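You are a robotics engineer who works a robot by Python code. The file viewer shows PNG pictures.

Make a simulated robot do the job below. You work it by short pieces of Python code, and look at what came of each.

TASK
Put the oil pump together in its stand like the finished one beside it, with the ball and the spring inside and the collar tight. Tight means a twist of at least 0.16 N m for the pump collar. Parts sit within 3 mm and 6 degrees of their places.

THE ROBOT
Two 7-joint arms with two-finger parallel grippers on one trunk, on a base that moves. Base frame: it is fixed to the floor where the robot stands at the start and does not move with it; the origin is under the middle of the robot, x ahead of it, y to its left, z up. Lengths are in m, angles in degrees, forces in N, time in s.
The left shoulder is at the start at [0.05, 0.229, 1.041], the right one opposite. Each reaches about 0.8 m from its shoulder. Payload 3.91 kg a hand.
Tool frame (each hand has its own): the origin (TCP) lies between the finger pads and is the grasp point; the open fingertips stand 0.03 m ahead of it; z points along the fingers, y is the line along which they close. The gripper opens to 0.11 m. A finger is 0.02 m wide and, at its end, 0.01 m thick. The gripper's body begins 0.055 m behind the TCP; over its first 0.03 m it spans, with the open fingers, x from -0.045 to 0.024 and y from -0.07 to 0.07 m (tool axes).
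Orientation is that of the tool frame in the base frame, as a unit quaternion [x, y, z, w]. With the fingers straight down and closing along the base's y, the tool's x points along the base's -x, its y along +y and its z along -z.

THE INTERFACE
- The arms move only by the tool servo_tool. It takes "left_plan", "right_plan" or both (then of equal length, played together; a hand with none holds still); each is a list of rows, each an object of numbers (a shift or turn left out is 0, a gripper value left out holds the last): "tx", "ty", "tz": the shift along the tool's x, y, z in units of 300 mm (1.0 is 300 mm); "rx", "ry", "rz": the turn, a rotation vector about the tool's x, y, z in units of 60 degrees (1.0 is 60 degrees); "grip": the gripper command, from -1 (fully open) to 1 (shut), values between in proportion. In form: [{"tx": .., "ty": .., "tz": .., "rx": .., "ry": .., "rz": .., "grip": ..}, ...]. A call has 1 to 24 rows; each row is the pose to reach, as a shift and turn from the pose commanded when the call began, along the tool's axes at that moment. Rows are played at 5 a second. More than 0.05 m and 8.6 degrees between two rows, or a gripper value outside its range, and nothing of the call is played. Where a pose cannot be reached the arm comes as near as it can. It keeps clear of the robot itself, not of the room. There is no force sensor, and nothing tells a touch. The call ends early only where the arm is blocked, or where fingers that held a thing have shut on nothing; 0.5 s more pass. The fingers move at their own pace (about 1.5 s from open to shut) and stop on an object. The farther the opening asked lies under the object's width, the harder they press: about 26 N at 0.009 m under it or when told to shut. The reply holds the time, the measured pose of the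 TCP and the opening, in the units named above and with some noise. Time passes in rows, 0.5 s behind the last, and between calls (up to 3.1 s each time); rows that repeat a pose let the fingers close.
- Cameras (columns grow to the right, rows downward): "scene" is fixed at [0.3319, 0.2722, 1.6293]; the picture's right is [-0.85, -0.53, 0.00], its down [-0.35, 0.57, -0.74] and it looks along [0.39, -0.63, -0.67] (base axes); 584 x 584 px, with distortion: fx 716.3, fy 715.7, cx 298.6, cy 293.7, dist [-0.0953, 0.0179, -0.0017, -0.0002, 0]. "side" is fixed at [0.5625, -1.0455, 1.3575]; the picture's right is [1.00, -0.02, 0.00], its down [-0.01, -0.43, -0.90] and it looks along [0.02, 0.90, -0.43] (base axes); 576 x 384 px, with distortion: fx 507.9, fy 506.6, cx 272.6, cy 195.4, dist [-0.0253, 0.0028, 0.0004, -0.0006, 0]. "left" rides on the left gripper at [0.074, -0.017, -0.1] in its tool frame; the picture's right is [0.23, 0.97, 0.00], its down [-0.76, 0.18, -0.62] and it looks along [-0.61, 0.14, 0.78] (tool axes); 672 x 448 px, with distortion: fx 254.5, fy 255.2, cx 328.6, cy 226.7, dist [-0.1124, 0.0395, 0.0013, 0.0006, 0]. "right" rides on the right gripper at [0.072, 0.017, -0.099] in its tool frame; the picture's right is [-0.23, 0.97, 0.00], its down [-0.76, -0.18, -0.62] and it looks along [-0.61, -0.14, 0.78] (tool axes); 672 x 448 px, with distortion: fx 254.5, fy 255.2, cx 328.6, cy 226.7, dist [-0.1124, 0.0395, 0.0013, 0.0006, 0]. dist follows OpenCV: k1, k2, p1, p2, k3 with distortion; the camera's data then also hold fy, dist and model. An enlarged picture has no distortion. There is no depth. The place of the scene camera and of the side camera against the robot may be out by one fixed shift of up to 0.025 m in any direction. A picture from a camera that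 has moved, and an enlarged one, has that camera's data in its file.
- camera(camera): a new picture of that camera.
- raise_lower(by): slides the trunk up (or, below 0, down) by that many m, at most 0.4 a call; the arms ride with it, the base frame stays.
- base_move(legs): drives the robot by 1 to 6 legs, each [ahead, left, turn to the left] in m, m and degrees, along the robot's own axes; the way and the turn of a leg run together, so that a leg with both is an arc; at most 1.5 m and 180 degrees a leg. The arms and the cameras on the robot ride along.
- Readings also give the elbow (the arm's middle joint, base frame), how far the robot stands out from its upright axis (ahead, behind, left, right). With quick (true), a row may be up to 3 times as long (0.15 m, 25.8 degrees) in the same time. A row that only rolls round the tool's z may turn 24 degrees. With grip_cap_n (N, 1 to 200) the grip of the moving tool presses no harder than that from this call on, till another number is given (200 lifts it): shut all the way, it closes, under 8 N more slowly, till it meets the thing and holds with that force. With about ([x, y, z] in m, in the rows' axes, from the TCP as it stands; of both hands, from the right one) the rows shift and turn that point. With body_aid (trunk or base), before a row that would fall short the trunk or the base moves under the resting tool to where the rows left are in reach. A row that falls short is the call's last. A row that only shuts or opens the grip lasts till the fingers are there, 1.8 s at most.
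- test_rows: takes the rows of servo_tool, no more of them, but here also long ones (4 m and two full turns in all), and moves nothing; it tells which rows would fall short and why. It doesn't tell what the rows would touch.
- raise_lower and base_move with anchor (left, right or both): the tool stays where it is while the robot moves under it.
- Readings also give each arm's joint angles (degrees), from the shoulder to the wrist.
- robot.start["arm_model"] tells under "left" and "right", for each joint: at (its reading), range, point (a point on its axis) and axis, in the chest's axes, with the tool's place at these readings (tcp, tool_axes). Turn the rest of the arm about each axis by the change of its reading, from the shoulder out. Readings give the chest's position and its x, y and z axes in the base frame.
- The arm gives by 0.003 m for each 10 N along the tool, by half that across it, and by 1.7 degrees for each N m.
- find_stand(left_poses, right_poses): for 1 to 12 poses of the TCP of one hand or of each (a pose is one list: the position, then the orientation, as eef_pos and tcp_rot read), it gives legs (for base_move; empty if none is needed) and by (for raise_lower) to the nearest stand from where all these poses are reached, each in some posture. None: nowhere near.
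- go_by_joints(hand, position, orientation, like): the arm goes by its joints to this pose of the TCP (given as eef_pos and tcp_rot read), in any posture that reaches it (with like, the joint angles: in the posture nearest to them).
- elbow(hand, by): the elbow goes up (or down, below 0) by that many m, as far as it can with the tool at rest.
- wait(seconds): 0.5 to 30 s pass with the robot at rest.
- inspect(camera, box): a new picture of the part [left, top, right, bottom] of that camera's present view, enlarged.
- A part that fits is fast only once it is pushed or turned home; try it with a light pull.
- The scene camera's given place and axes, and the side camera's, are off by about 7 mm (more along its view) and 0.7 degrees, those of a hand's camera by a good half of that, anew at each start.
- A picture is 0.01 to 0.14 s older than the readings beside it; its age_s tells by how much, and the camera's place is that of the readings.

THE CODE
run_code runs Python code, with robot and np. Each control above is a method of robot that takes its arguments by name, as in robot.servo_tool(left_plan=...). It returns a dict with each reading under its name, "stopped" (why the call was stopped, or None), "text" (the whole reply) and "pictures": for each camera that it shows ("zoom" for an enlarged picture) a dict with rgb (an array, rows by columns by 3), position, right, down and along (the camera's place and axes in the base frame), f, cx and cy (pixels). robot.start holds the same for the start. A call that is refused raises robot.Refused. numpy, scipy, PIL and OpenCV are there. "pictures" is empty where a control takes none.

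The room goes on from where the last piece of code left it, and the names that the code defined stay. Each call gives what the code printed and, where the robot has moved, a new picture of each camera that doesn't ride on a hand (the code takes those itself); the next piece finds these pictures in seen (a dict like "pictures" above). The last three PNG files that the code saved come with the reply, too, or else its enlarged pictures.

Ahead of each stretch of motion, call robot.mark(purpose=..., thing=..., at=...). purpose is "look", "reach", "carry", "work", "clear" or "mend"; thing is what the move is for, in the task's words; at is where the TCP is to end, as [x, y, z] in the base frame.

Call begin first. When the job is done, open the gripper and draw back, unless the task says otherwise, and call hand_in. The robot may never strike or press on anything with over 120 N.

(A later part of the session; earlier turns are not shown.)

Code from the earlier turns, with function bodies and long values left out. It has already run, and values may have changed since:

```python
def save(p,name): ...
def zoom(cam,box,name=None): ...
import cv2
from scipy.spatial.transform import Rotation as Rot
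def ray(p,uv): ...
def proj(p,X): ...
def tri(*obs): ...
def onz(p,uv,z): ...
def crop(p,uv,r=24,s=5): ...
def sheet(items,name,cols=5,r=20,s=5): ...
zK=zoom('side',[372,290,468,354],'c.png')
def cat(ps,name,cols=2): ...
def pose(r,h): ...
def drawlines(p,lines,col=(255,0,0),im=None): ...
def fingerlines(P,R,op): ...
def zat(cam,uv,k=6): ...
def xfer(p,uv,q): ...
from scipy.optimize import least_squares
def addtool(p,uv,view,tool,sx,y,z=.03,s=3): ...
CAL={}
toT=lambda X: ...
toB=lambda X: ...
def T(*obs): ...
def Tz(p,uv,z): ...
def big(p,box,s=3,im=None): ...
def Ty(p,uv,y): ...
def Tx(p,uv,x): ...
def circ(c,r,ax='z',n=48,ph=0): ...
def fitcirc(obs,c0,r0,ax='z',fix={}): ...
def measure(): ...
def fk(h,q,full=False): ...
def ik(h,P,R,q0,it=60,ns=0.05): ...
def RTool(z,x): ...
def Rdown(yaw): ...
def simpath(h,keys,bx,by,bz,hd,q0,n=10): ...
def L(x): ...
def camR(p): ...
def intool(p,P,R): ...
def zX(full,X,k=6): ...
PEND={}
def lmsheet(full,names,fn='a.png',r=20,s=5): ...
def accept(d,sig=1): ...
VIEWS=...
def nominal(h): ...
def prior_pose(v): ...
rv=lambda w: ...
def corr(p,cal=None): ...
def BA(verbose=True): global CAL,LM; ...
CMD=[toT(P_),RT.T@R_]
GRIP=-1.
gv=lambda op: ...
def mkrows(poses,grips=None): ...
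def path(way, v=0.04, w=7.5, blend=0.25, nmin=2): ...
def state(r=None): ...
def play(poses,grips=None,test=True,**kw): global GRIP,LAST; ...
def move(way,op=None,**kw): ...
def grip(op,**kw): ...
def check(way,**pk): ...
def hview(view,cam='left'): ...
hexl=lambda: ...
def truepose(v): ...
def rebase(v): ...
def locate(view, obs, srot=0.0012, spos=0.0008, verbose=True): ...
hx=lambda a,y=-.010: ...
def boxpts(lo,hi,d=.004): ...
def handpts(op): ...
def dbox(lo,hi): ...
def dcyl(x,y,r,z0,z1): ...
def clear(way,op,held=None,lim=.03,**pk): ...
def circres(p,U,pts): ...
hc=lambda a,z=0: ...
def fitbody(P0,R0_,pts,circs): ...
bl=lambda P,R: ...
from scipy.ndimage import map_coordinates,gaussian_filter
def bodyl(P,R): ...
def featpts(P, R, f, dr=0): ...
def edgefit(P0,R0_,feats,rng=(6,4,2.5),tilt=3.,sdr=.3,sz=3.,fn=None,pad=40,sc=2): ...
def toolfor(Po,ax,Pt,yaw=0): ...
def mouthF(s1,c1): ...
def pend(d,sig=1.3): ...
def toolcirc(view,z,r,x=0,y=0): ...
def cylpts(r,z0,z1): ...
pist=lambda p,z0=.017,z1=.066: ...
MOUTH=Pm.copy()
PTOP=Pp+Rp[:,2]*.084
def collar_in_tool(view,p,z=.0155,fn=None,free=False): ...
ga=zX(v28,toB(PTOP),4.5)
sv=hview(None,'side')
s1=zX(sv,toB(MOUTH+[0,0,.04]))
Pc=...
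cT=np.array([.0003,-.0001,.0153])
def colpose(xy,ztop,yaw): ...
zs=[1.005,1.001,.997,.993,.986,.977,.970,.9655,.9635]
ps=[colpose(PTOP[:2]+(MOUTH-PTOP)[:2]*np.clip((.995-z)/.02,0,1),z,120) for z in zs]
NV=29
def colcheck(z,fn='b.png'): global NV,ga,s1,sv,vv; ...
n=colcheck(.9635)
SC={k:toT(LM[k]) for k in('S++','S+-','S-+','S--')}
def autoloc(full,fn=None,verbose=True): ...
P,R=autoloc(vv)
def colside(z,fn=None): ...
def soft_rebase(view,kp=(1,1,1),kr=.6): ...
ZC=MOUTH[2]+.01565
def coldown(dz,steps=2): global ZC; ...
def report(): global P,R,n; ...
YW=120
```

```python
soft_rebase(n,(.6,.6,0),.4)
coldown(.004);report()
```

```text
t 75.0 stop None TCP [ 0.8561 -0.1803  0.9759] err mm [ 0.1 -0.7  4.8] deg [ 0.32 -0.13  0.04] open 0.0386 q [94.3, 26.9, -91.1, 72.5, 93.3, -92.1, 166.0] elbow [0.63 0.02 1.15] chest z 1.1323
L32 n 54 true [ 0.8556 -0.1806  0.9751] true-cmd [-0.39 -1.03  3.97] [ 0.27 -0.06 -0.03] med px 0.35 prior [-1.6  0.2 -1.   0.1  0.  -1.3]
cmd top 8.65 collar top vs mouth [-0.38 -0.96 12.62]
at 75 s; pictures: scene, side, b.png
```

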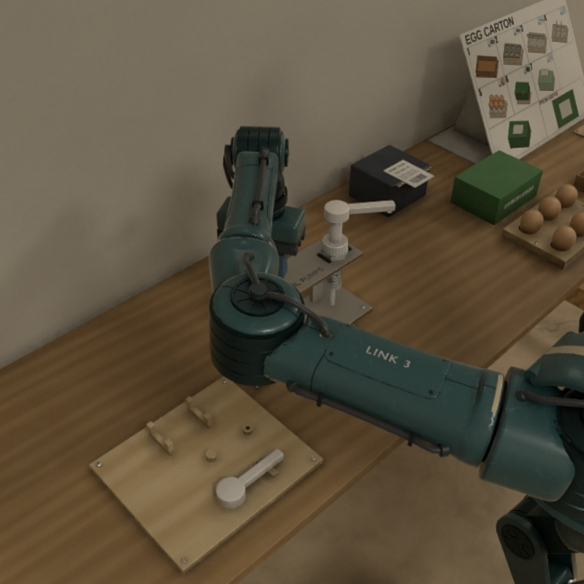

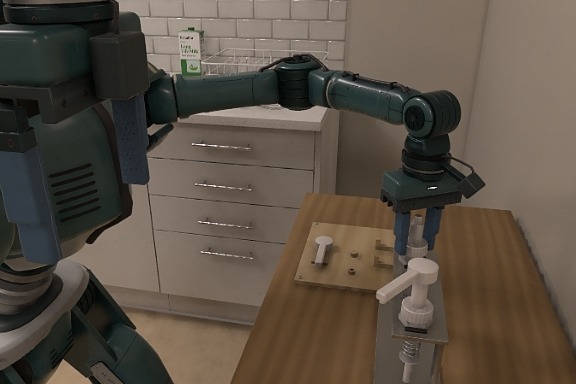

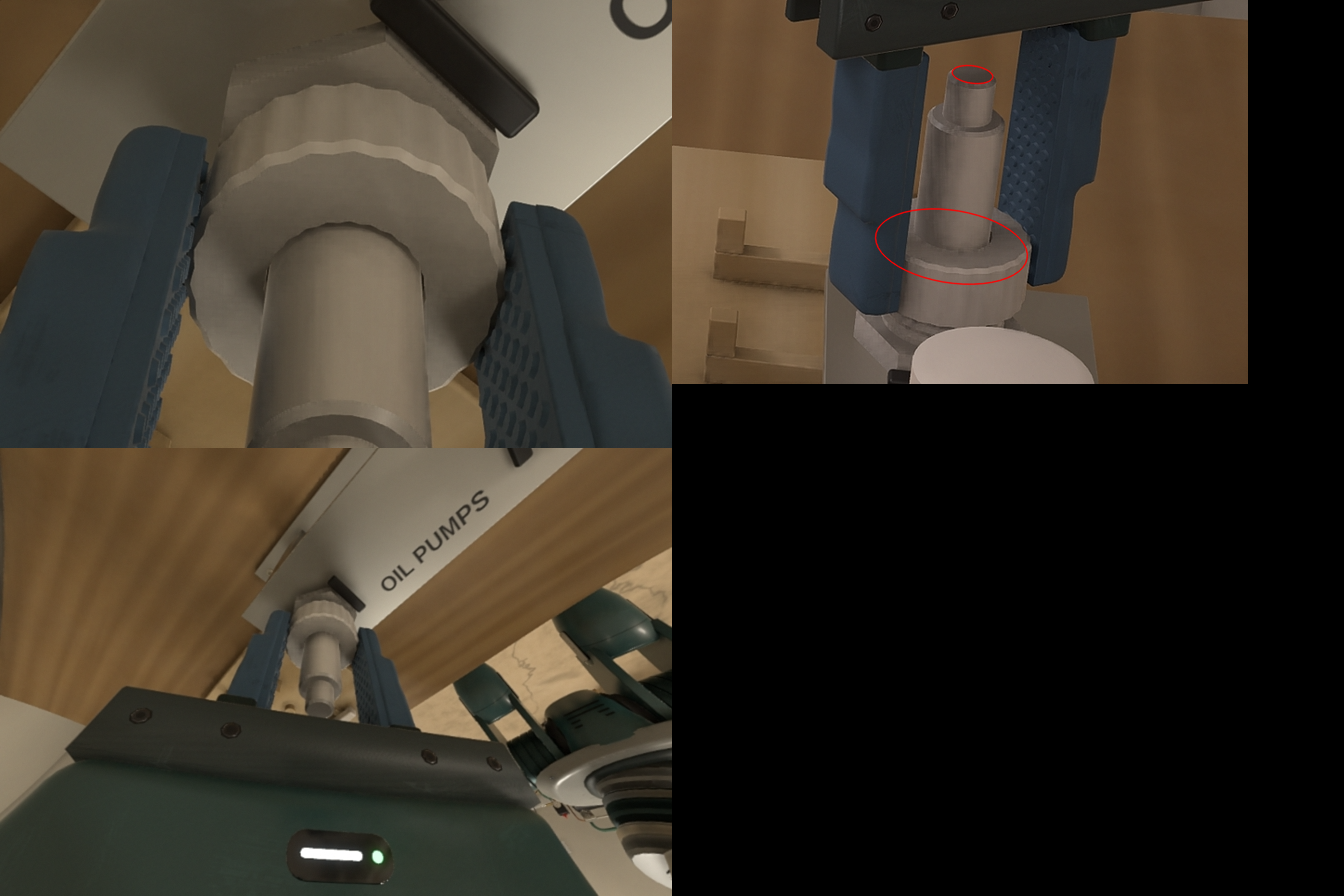

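```python
def stroke(yaw1,z0,z1,step=15.,g=None,ease=2):
    global YW,ZC
    nn=int(np.ceil(abs(yaw1-YW)/step+1));k=np.arange(nn)+.5;sp=np.minimum(1,np.minimum(k,nn-k));u=np.cumsum(sp)/sp.sum()
    ps=[]
    for i,t in enumerate(u):
        z=MOUTH[2]+(z0+(z1-z0)*t)/1000;a=min(1,(i+1)/ease);z=a*z+(1-a)*ZC
        ps.append(colpose(MOUTH,z,YW+(yaw1-YW)*t))
    print(nn,robot.test_rows(left_plan=mkrows(ps[:24]))['text'])
    return ps
def mkrows(poses,grips=None):
    rows=[];prev=np.zeros(3)
    for i,(P,R) in enumerate(poses):
        t=CMD[1].T@(np.array(P)-CMD[0])/.3;w=np.degrees(Rot.from_matrix(CMD[1].T@R).as_rotvec());a=np.linalg.norm(w)
        if a>1e-6:
            w2=w*(a-360)/a
            if np.linalg.norm(w2-prev)<np.linalg.norm(w-prev): w=w2
        prev=w;w=w/60
        row=dict(tx=t[0],ty=t[1],tz=t[2],rx=w[0],ry=w[1],rz=w[2])
        if grips is not None and grips[i] is not None: row['grip']=grips[i]
        rows.append({k:float(v) for k,v in row.items()})
    return rows
ps=stroke(-210,10.8,8.3)
print(mkrows(ps)[-1])
robot.mark(purpose='work',thing='pump collar',at=L(toB(ps[-1][0])))
try:
    play(ps,[GRIP]*len(ps));YW=-210;ZC=MOUTH[2]+.0083;report()
except robot.Refused as e: print('refused',e)
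```

```text
23 every row is in reach
{'tx': 0.00030064126288239276, 'ty': 0.00045534180126127825, 'tz': 0.0011666666666669083, 'rx': -0.0, 'ry': -0.0, 'rz': 5.5}
t 80.0 stop None TCP [ 0.8556 -0.1803  0.9739] err mm [-0.3 -0.6  3.1] deg [-0.13 -0.1  -0.27] open 0.0386 q [92.2, 27.1, -87.8, 72.7, 90.8, -93.5, -164.3] elbow [0.63 0.02 1.14] chest z 1.131
L33 n 59 true [ 0.8552 -0.1788  0.9705] true-cmd [-0.73  0.92 -0.23] [-0.08 -0.12 -0.23] med px 0.97 prior [-0.4  2.2 -3.7  0.3 -0.2 -0. ]
cmd top 8.3 collar top vs mouth [-0.7   0.9   8.07]
at 80 s; pictures: scene, side, b.png
```

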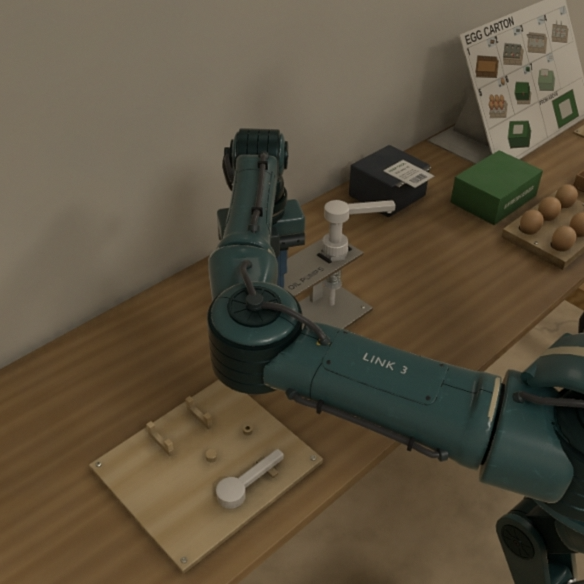

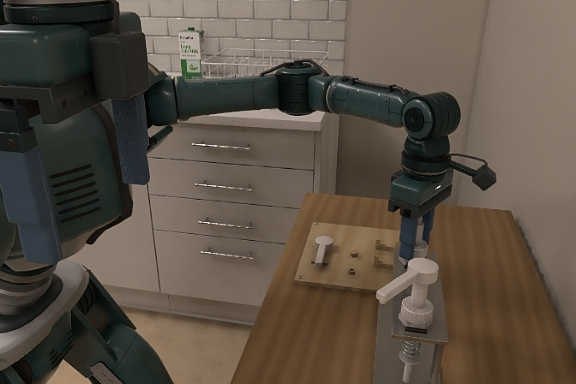

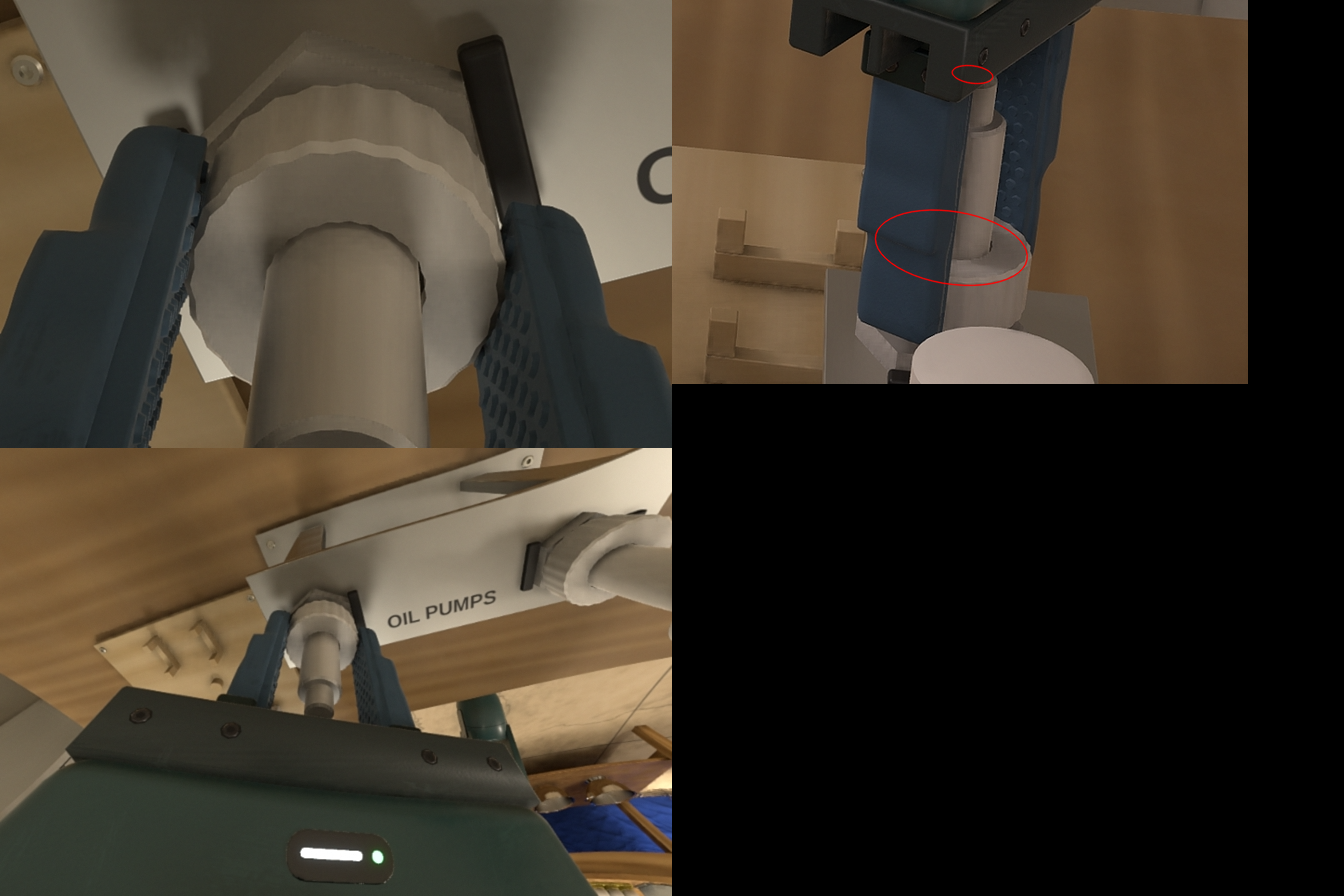

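```python
def colz(p,a0=10,a1=75,c=MOUTH,show=True):
    im=gaussian_filter(np.asarray(p['rgb'],float).mean(2),.7);zs=np.arange(0,16,.05);sc=[]
    for z in zs:
        X,_=featpts(np.r_[c[:2],MOUTH[2]+z/1000],np.eye(3),('arc',p,.0197,-.0004,a0,a1));u=proj(corr(p),toB(X))
        f=lambda dv: map_coordinates(im,[u[:,1]+dv,u[:,0]],order=1)
        sc.append((2*f(0)-f(3)-f(-3)).mean())
    return zs[np.argmax(sc)].round(2)
z1=colz(s1);print('collar top',z1,'finished',colz(zK,-60,60,MOUTH-[0,.15,0]))
def rewind(ztop,yaw1=124,op=.05,close=.033):
    global YW,ZC
    nn=int(np.ceil(abs(yaw1-YW)/23.5+1));k=np.arange(nn)+.5;sp=np.minimum(1,np.minimum(k,nn-k));u=np.cumsum(sp)/sp.sum()
    ZC=MOUTH[2]+ztop/1000;p0=colpose(MOUTH,ZC,YW)
    ps=[p0,p0]+[colpose(MOUTH,ZC,YW+(yaw1-YW)*t) for t in u];ps+=[ps[-1],ps[-1]]
    play(ps,[gv(.042),gv(op)]+[gv(op)]*nn+[gv(.046),gv(close)]);YW=yaw1
if 9<z1<10.8:
    robot.mark(purpose='work',thing='pump collar',at=L(toB(CMD[0]-[0,0,.002])))
    rewind(9.8)
    ps=stroke(-214,9.3,6.3,step=17)
    play(ps,[GRIP]*len(ps));YW=-214;ZC=MOUTH[2]+.0063;report();print('collar top',colz(s1))
```

```text
collar top 10.05 finished 3.95
t 85.1 stop None TCP [ 0.856  -0.1802  0.9737] err mm [-0.  -0.6  1.4] deg [ 0.19  0.17 -0.11] open 0.0385 q [94.2, 26.9, -91.6, 72.3, 93.6, -91.6, 169.7] elbow [0.63 0.02 1.15] chest z 1.1338
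21 every row is in reach
t 89.7 stop None TCP [ 0.8545 -0.1798  0.9689] err mm [-1.4 -0.2  0.1] deg [ 0.02  0.11 -0.23] open 0.0385 q [91.5, 27.1, -87.3, 72.7, 90.3, -93.7, -168.2] elbow [0.63 0.02 1.14] chest z 1.132
L34 n 61 true [ 0.855  -0.1787  0.9679] true-cmd [-0.94  1.   -0.86] [ 0.08  0.07 -0.25] med px 0.83 prior [ 0.2  1.5 -1.6  0.2 -0.2 -0.5]
cmd top 6.3 collar top vs mouth [-0.96  1.02  5.44]
collar top 7.2
at 90 s; pictures: scene, side, b.png
```

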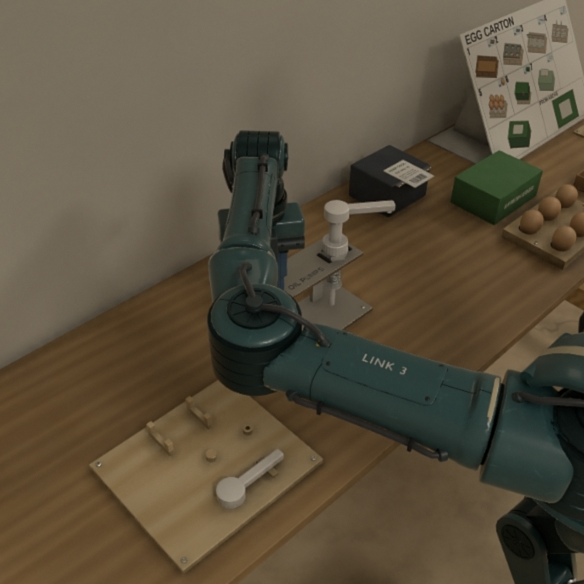

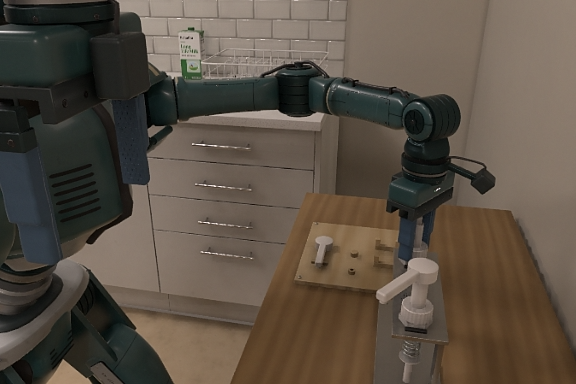

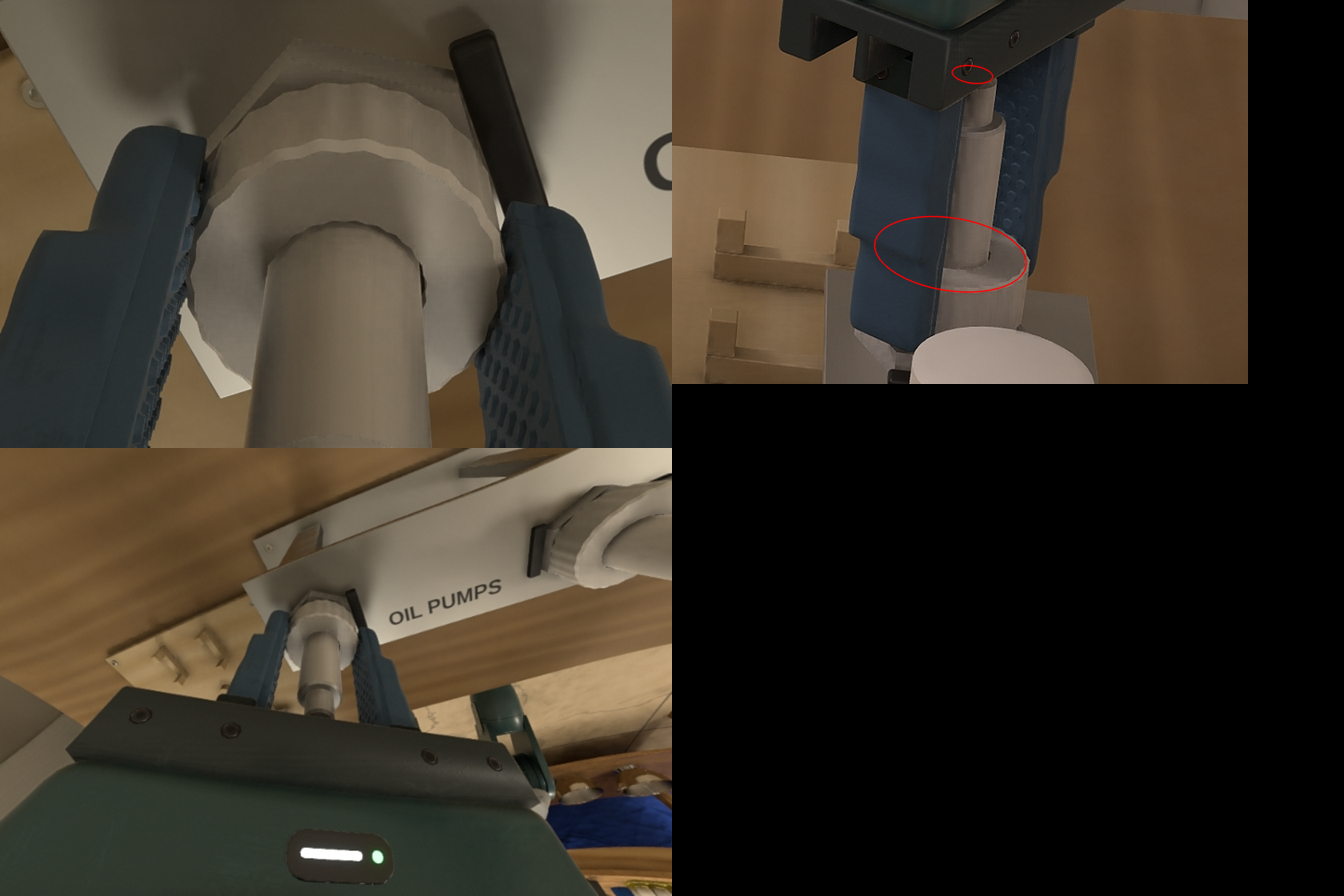

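```python
robot.mark(purpose='work',thing='pump collar',at=L(toB(CMD[0]-[0,0,.0025])))
rewind(7.1)
colcheck(ZC);g_a=ga;print('collar top',colz(s1,-30,60))
ps=stroke(-214,6.5,3.6,step=17)
play(ps,[GRIP]*len(ps));YW=-214;ZC=MOUTH[2]+.0036;report();print('collar top',colz(s1))
cat([g_a,ga,s1],'b.png')
```

```text
t 94.7 stop None TCP [ 0.8566 -0.1798  0.969 ] err mm [ 0.6 -0.3 -0.6] deg [-0.07  0.15  0.14] open 0.0391 q [94.4, 27.1, -91.9, 72.3, 94.0, -91.4, 169.8] elbow [0.64 0.02 1.15] chest z 1.1307
collar top 7.75
21 every row is in reach
t 99.3 stop None TCP [ 0.8556 -0.1799  0.9675] err mm [-0.3 -0.2  1.4] deg [-0.21  0.15 -0.02] open 0.039 q [91.6, 27.2, -88.1, 72.7, 90.8, -92.9, -168.0] elbow [0.63 0.02 1.14] chest z 1.1325
L36 n 59 true [ 0.8551 -0.1784  0.965 ] true-cmd [-0.77  1.25 -1.07] [-0.17  0.1   0.07] med px 0.9 prior [-1.1  2.7 -2.3  0.4 -0.2  0.3]
cmd top 3.6 collar top vs mouth [-0.8   1.2   2.53]
collar top 4.35
at 99 s; pictures: scene, side, b.png
```

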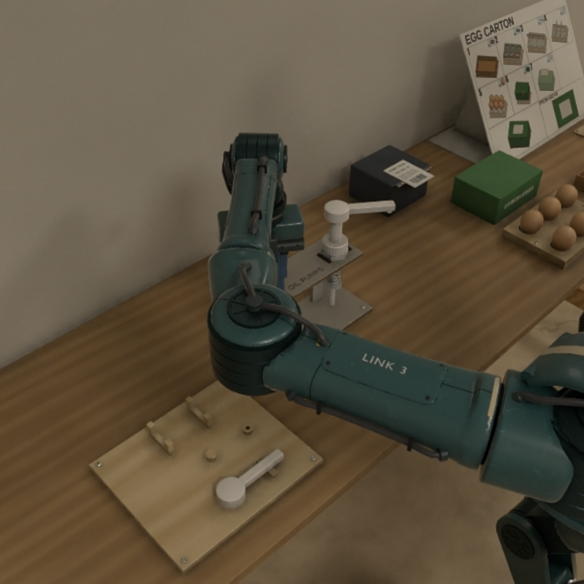

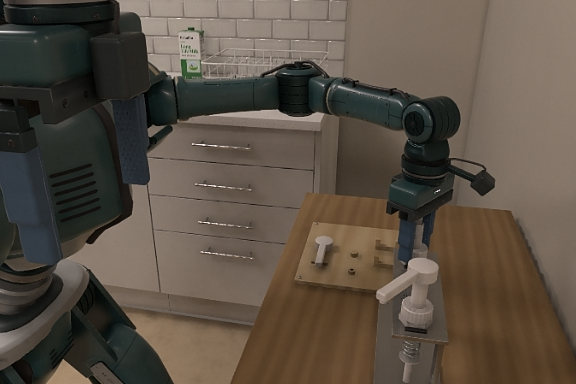

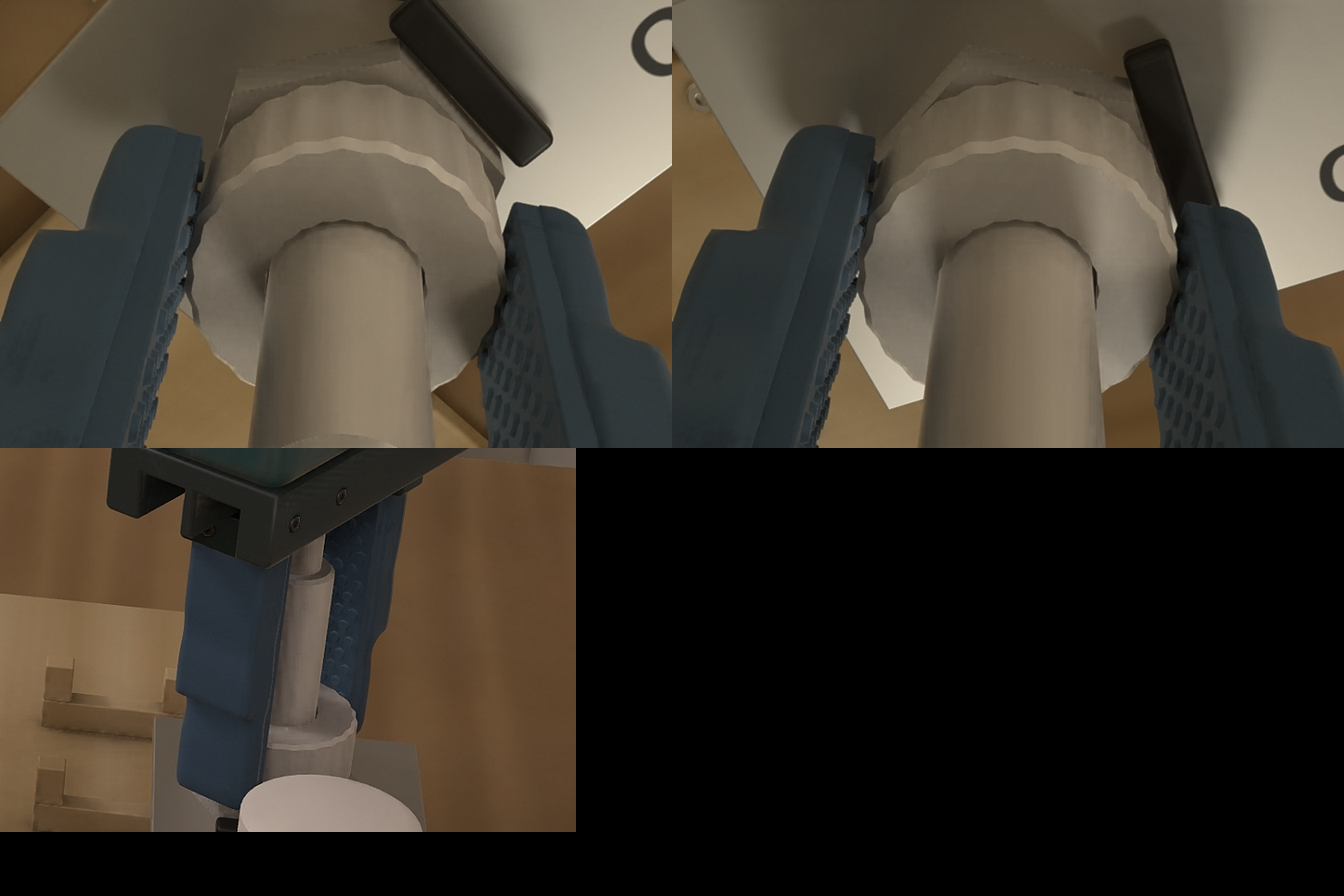

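```python
def ribphase(p):
    P,R=CAL.get('pose_'+p['view']) or prior_pose(VIEWS[p['view']]);a=np.radians(np.arange(-52.5,52.5,.25));im=gaussian_filter(np.asarray(p['rgb'],float).mean(2),1);rr=np.arange(.0175,.0215,.00005);prof=[]
    for r_ in rr:
        u=proj(corr(p),np.stack([.0003+r_*np.cos(a),r_*np.sin(a),0*a+.0155],1)@R.T+P);prof.append(map_coordinates(im,[u[:,1],u[:,0]],order=1))
    e=rr[np.gradient(np.array(prof),axis=0).argmax(0)];e=e-np.polyval(np.polyfit(a,e,2),a);c=(e*np.exp(24j*a)).mean()
    return round(float(np.degrees(np.angle(c))/24),2),round(float(abs(c))*2000,2)
print(ribphase(g_a),ribphase(ga))
robot.mark(purpose='work',thing='pump collar',at=L(toB(CMD[0])))
rewind(4.4,yaw1=-25,close=.032)
report();g_a=ga;print('ribs',ribphase(ga),'collar top',colz(s1,25,75))
ps=stroke(-95,3.9,3.3,step=11)
play(ps,[GRIP]*len(ps));YW=-95;ZC=MOUTH[2]+.0033;report();print('ribs',ribphase(ga),'collar top',colz(s1,-40,40))
cat([g_a,ga,s1],'b.png')
```

```text
(1.21, 0.3) (2.38, 0.36)
t 103.4 stop None TCP [ 0.8562 -0.1806  0.9664] err mm [-0.4 -0.8 -0.5] deg [ 0.11 -0.01 -0.01] open 0.0391 q [91.9, 27.1, -89.2, 72.8, 91.1, -92.1, 21.1] elbow [0.63 0.02 1.15] chest z 1.1351
L37 n 56 true [ 0.8568 -0.1803  0.9664] true-cmd [ 0.23 -0.47 -0.46] [ 0.1  -0.09  0.03] med px 0.19 prior [ 0.3  0.9 -0.3  0.1  0.   0. ]
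cmd top 4.4 collar top vs mouth [ 0.26 -0.44  3.93]
ribs (-5.02, 0.13) collar top 4.35
8 every row is in reach
t 105.4 stop None TCP [ 0.8549 -0.1783  0.9654] err mm [-1.4  1.8 -0.4] deg [-0.07 -0.09  0.23] open 0.0391 q [91.3, 27.2, -88.8, 72.8, 90.6, -92.0, -48.7] elbow [0.63 0.02 1.15] chest z 1.1377
L38 n 38 true [ 0.8567 -0.1802  0.9661] true-cmd [ 0.4  -0.13  0.29] [-0.08 -0.09  0.36] med px 0.44 prior [ 1.2 -1.3  0.5 -0.   0.1  1.3]
cmd top 3.3 collar top vs mouth [ 0.42 -0.16  3.59]
ribs (-6.69, 0.05) collar top 4.0
at 105 s; pictures: scene, side, b.png
```

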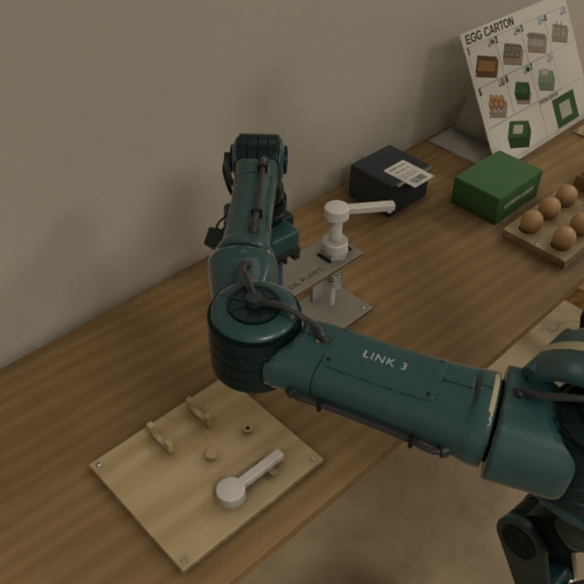

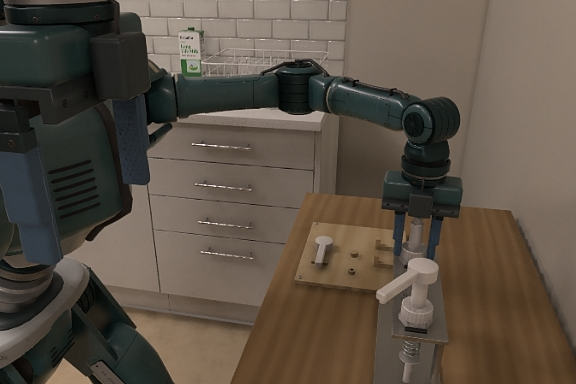

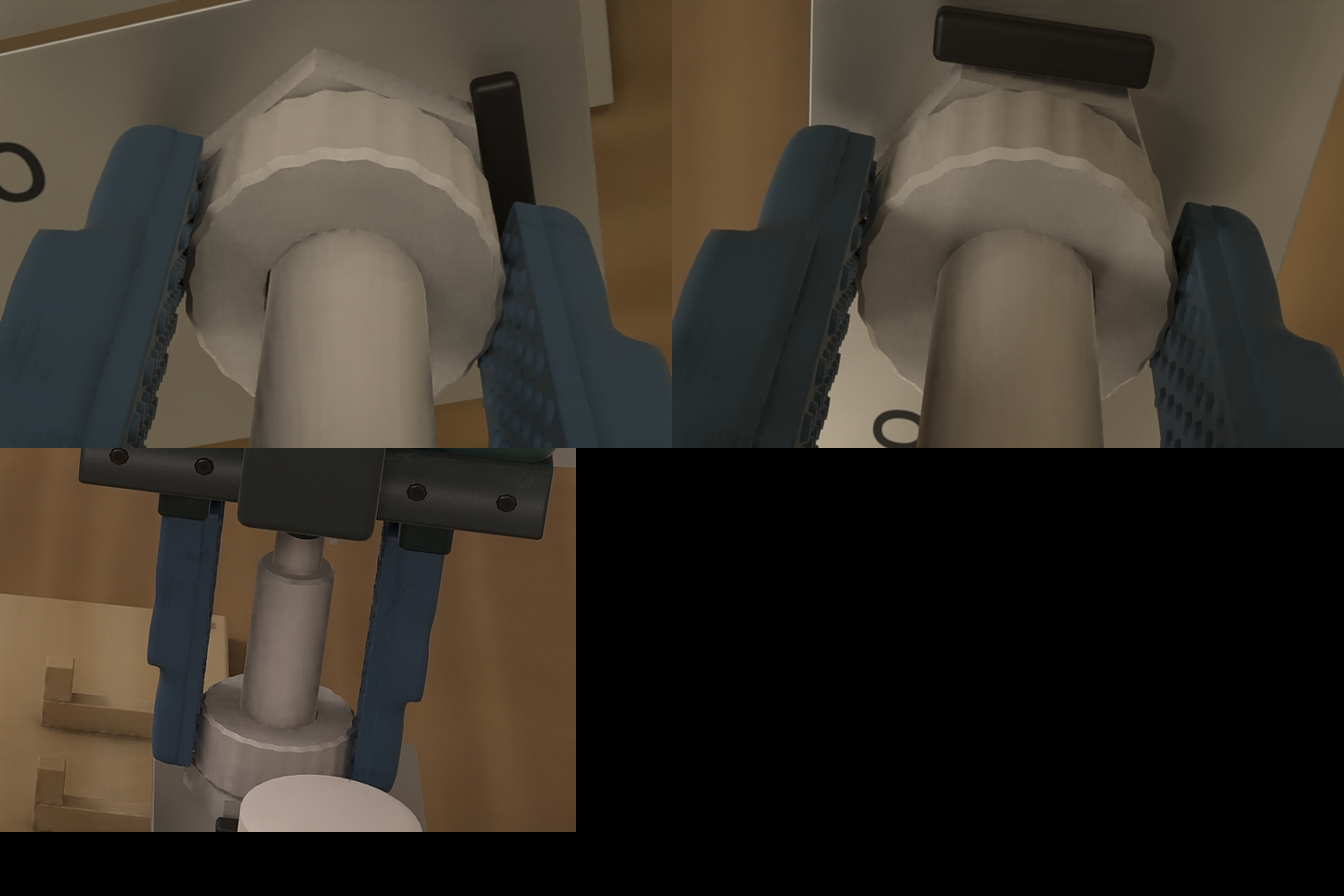

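```python
def ribphase(p,ret=False):
    P,R=CAL.get('pose_'+p['view']) or prior_pose(VIEWS[p['view']]);a=np.radians(np.arange(-52.5,52.5,.25));im=gaussian_filter(np.asarray(p['rgb'],float).mean(2),1);rr=np.arange(.016,.0215,.00005);prof=[]
    for r_ in rr:
        u=proj(corr(p),np.stack([.0003+r_*np.cos(a),r_*np.sin(a),0*a+.0155],1)@R.T+P);prof.append(map_coordinates(im,[u[:,1],u[:,0]],order=1))
    prof=np.array(prof)
    if ret: return np.repeat(np.clip((prof-prof.mean())*4+128,0,255)[...,None],3,2)
    e=rr[np.gradient(prof,axis=0).argmax(0)];e=e-np.polyval(np.polyfit(a,e,2),a);c=(e*np.exp(24j*a)).mean()
    return round(float(np.degrees(np.angle(c))/24),2),round(float(abs(c))*2000,2)
print(ribphase(g_a),ribphase(ga));g_b=ga
ps=stroke(-117,3.4,3.4,step=7.5)
play(ps,[GRIP]*len(ps));YW=-117;ZC=MOUTH[2]+.0034;report();print('ribs',ribphase(ga),'collar top',colz(s1,-40,20))
cat([g_b,ga,s1,np.vstack([ribphase(p,True) for p in(g_a,g_b,ga)])],'b.png')
```

```text
(-5.02, 0.13) (-6.59, 0.28)
4 every row is in reach
t 106.5 stop None TCP [ 0.8549 -0.1787  0.9653] err mm [-1.3  1.3 -0.6] deg [-0.02 -0.16  0.22] open 0.0387 q [90.8, 27.1, -87.8, 72.9, 89.9, -92.5, -70.7] elbow [0.63 0.02 1.14] chest z 1.1377
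L39 n 38 true [ 0.8567 -0.1805  0.9659] true-cmd [ 0.5  -0.41 -0.01] [-0.04 -0.13  0.3 ] med px 0.46 prior [ 0.7 -1.6  0.5 -0.   0.1  0.9]
cmd top 3.4 collar top vs mouth [ 0.53 -0.42  3.39]
ribs (1.59, 0.15) collar top 3.85
at 106 s; pictures: scene, side, b.png
```

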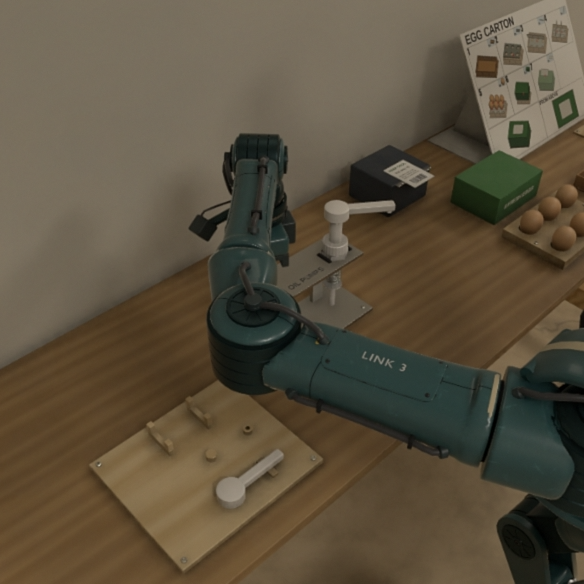

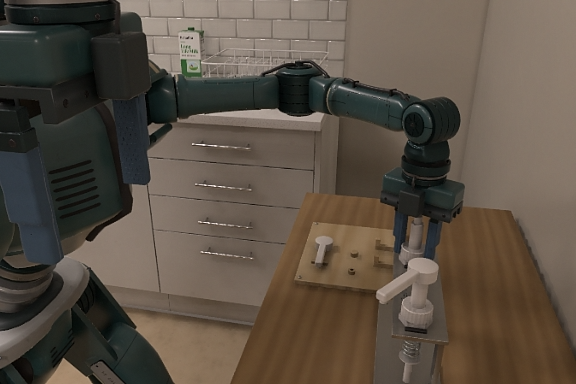

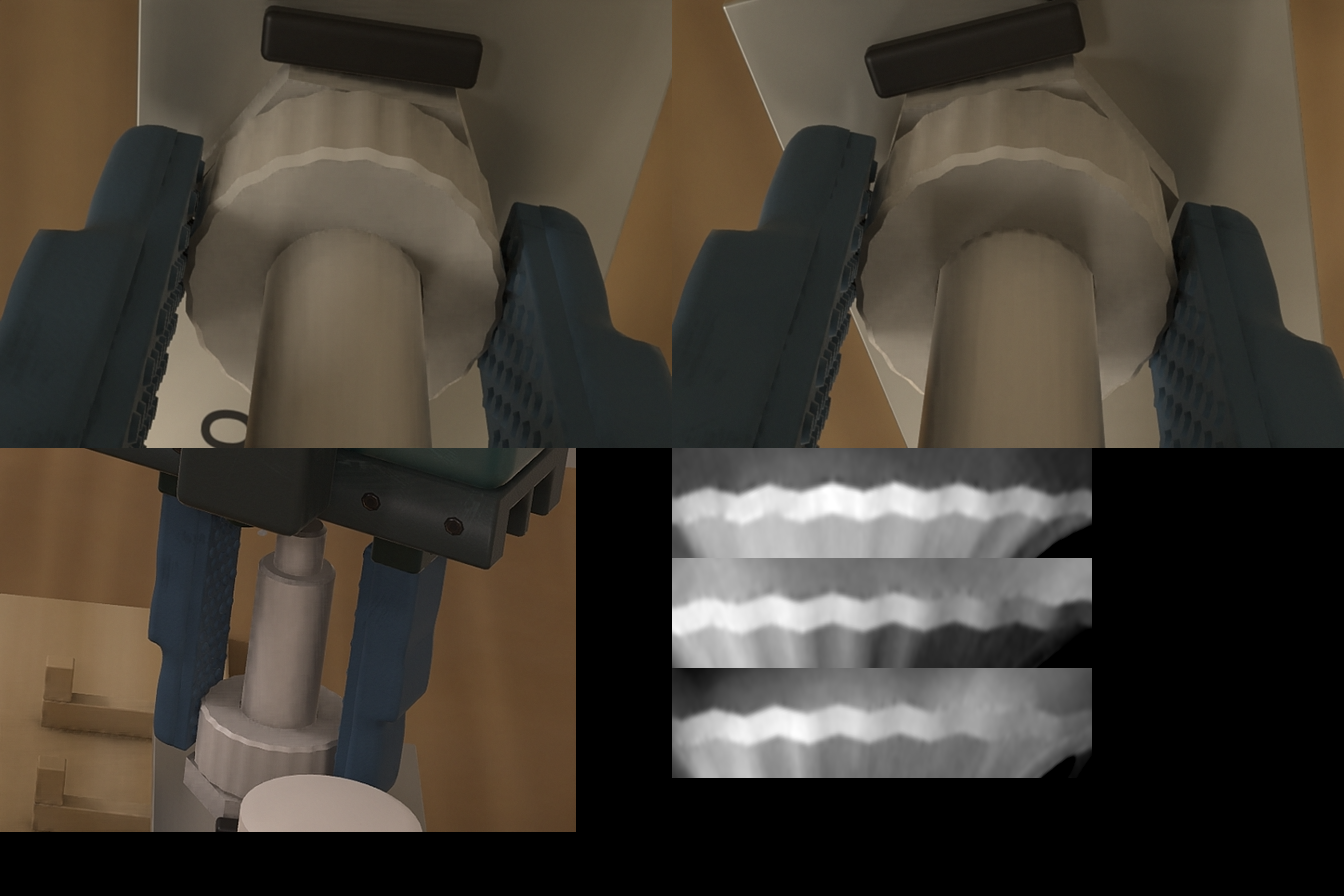

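```python
Pa,Ra=P.copy(),R.copy();g_c=ga;va=vv
za=[zoom('left',b) for b in([200,100,312,175],[330,90,442,165],[380,0,492,75],[120,0,232,75])]
robot.mark(purpose='clear',thing='pump collar',at=L(toB(CMD[0]+[0,0,.085])))
grip(.054)
report();print('spring-back deg',np.degrees(Rot.from_matrix(R@Ra.T).as_rotvec()),'mm',(P-Pa)*1000,'collar top',colz(s1,-40,20))
zb=[zoom('left',b) for b in([200,100,312,175],[330,90,442,165],[380,0,492,75],[120,0,232,75])]
for a,b in zip(za,zb):
    A=np.asarray(a['rgb'],np.float32).mean(2);B=np.asarray(b['rgb'],np.float32).mean(2);print(cv2.phaseCorrelate(cv2.GaussianBlur(A,(0,0),1.5),cv2.GaussianBlur(B,(0,0),1.5),cv2.createHanningWindow(A.shape[::-1],cv2.CV_32F)))
cat([g_c,ga,vv,np.vstack([ribphase(p,True) for p in(g_a,g_b,g_c,ga)])],'b.png')
```

```text
t 107.0 stop None TCP [ 0.8547 -0.1789  0.9652] err mm [-1.5  1.2 -0.7] deg [-0.02 -0.16  0.22] open 0.0539 q [90.8, 27.1, -87.8, 72.9, 89.9, -92.5, -70.7] elbow [0.63 0.02 1.14] chest z 1.1377
L40 n 38 true [ 0.8564 -0.1808  0.9656] true-cmd [ 0.26 -0.68 -0.27] [-0.04 -0.14  0.21] med px 0.2 prior [ 0.5 -1.7  0.3 -0.1 -0.1  0. ]
cmd top 3.4 collar top vs mouth [ 0.3  -0.69  3.13]
spring-back deg [ 0.0012 -0.013  -0.0907] mm [-0.2396 -0.2707 -0.2637] collar top 4.0
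((1.1653261185740007, -0.46736463469673595), 0.7199748711228862)
((0.9601072480317043, -3.9256901123490593), 0.7623110319412294)
((0.370031808403553, -0.2409014274056176), 0.2037818015769676)
((-0.4195943262205901, 5.3009061503991575), 0.9858853903436857)
at 107 s; pictures: scene, side, b.png
```

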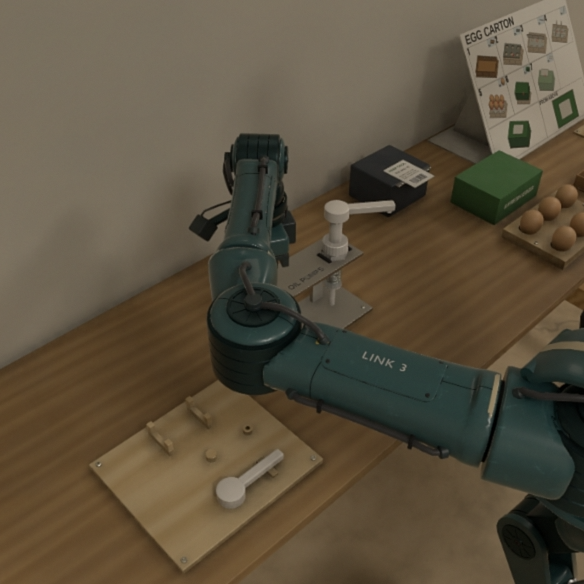

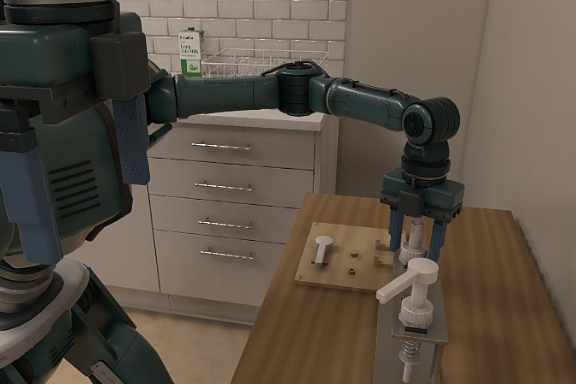

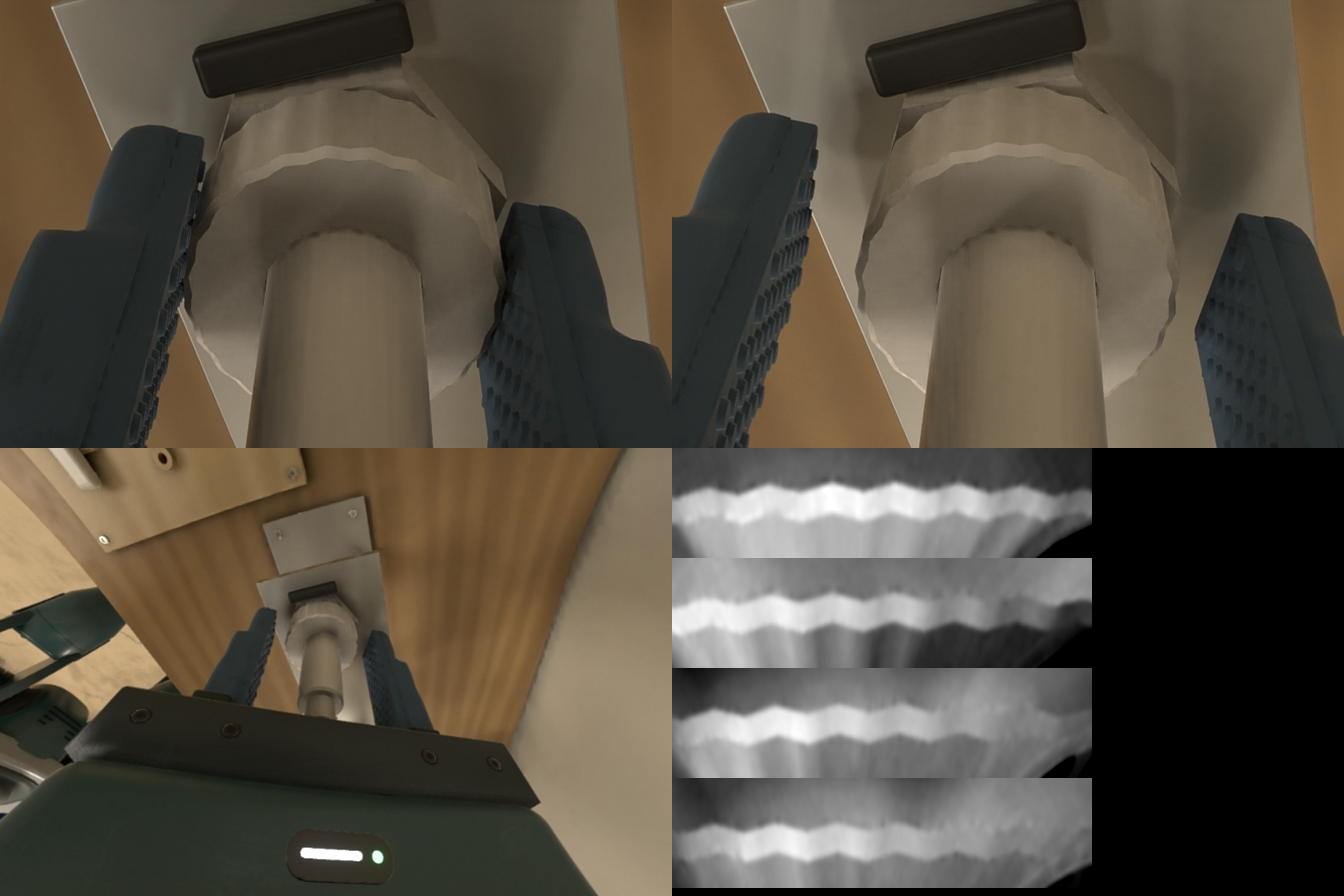

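```python
def sideribs(p,z=.004):
    a=np.arange(-52.5,52.5,.25);im=gaussian_filter(np.asarray(p['rgb'],float).mean(2),.6);c=toT(corr(p)['position'])-MOUTH;a=np.arctan2(c[1],c[0])+np.radians(a);prof=[]
    for dz in np.arange(.002,-.009,-.0001):
        u=proj(corr(p),toB(MOUTH+np.stack([.0198*np.cos(a),.0198*np.sin(a),0*a+z+dz],1)));prof.append(map_coordinates(im,[u[:,1],u[:,0]],order=1))
    prof=np.array(prof);return np.repeat(np.clip((prof-prof.mean())*4+128,0,255)[...,None],3,2)
g_0,s_0=ga,s1
robot.mark(purpose='work',thing='pump collar',at=L(toB(CMD[0])))
p0=(CMD[0].copy(),CMD[1].copy())
ps=[p0,p0]+[colpose(MOUTH,ZC,y) for y in(-120,-124,-128)]
play(ps,[1.]*len(ps));YW=-128;report();print('ribs',ribphase(g_0),ribphase(ga),'collar top',colz(s1,-40,10))
cat([g_0,ga,np.vstack([sideribs(p) for p in(s_0,s1)]),np.vstack([ribphase(p,True) for p in(g_0,ga)])],'b.png')
```

```text
t 108.8 stop None TCP [ 0.8553 -0.1782  0.9653] err mm [-0.8  1.8 -0.6] deg [0.   0.   1.04] open 0.0388 q [90.5, 27.1, -87.4, 72.6, 89.6, -92.8, -81.1] elbow [0.63 0.02 1.14] chest z 1.1377
L41 n 39 true [ 0.8568 -0.1802  0.9653] true-cmd [ 0.69 -0.15 -0.53] [-0.04 -0.04  0.97] med px 0.22 prior [ 0.1 -0.8  0.1 -0.1 -0.1 -0.2]
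cmd top 3.4 collar top vs mouth [ 0.7  -0.16  2.87]
ribs (2.52, 0.12) (2.66, 0.13) collar top 4.0
at 109 s; pictures: scene, side, b.png
```

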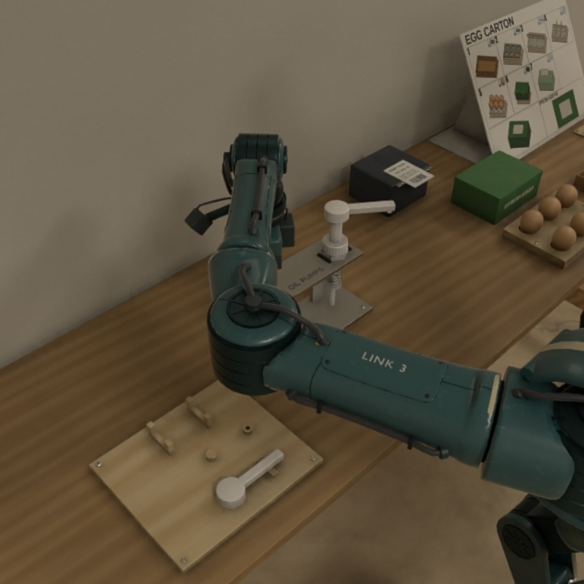

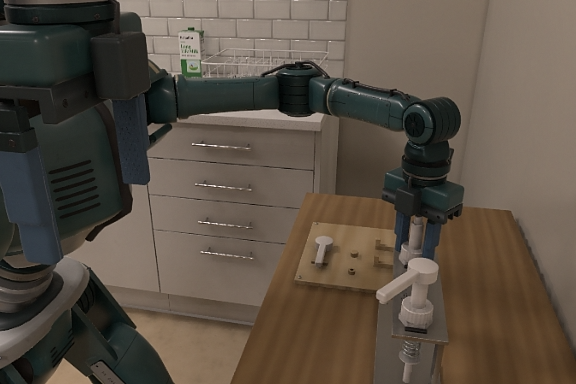

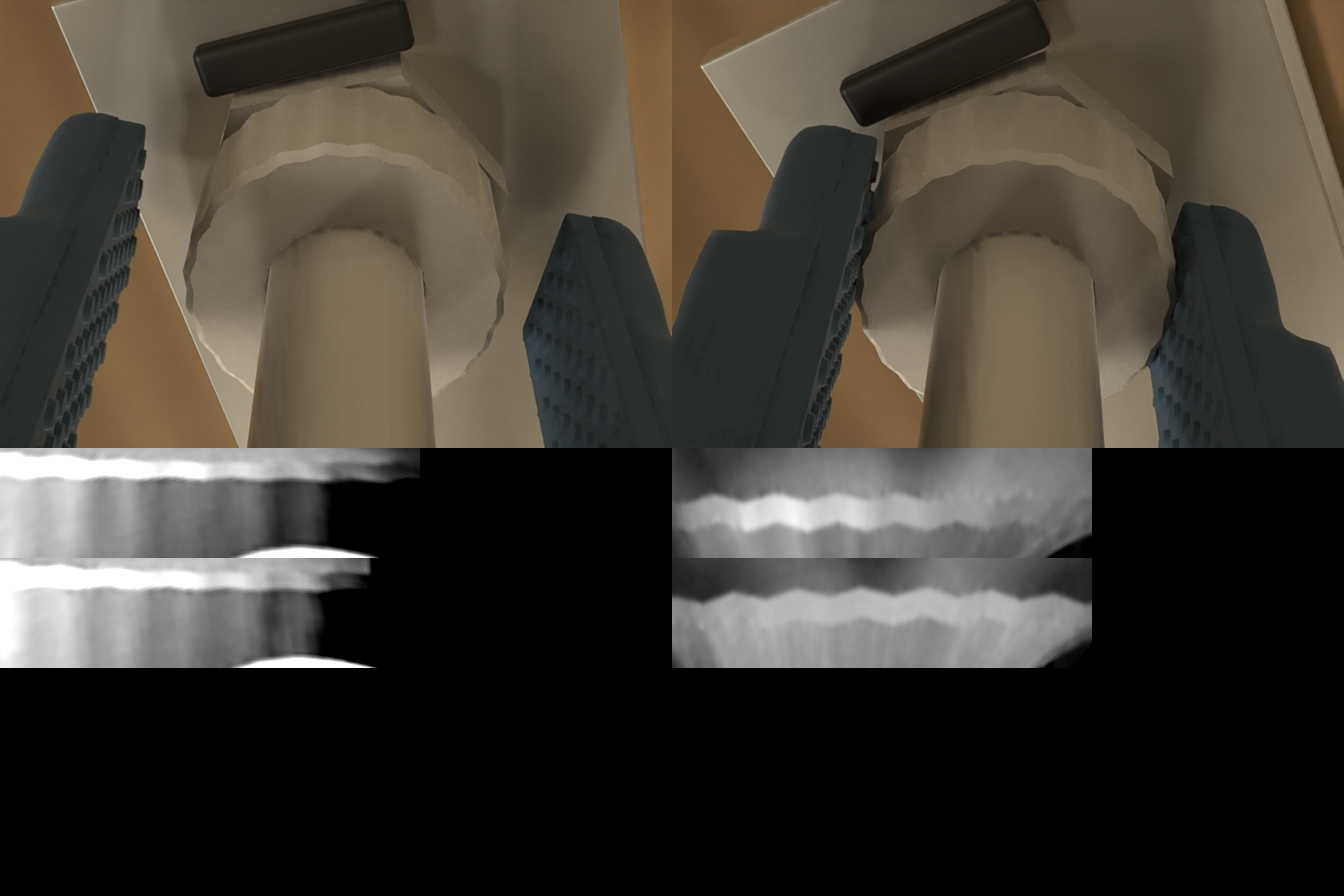

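```python
Pa,Ra=P.copy(),R.copy();g_1,s_1=ga,s1
robot.mark(purpose='clear',thing='pump collar',at=L(toB(CMD[0]+[0,0,.085])))
grip(.054)
report();sb=np.degrees(Rot.from_matrix(R@Ra.T).as_rotvec());print('spring-back deg',sb,'-> N m',-sb[2]/1.7,'collar top',colz(s1,-40,10))
cat([g_1,ga,np.vstack([sideribs(p) for p in(s_0,s_1,s1)]),np.vstack([ribphase(p,True) for p in(g_0,g_1,ga)])],'b.png')
```

```text
t 109.4 stop None TCP [ 0.8561 -0.1814  0.968 ] err mm [ 0.  -1.3  2.1] deg [ 0.03  0.16 -0.05] open 0.0535 q [90.5, 27.1, -87.4, 72.8, 89.6, -92.8, -81.9] elbow [0.63 0.02 1.14] chest z 1.1377
L42 n 40 true [ 0.856  -0.1821  0.967 ] true-cmd [-0.12 -2.09  1.14] [-0.02  0.09  0.02] med px 0.38 prior [ 0.  -0.7  0.1 -0.   0.   0.5]
cmd top 3.4 collar top vs mouth [-0.14 -2.09  4.54]
spring-back deg [ 0.0256  0.1269 -0.9561] -> N m 0.5624081552094197 collar top 4.0
at 109 s; pictures: scene, side, b.png
```

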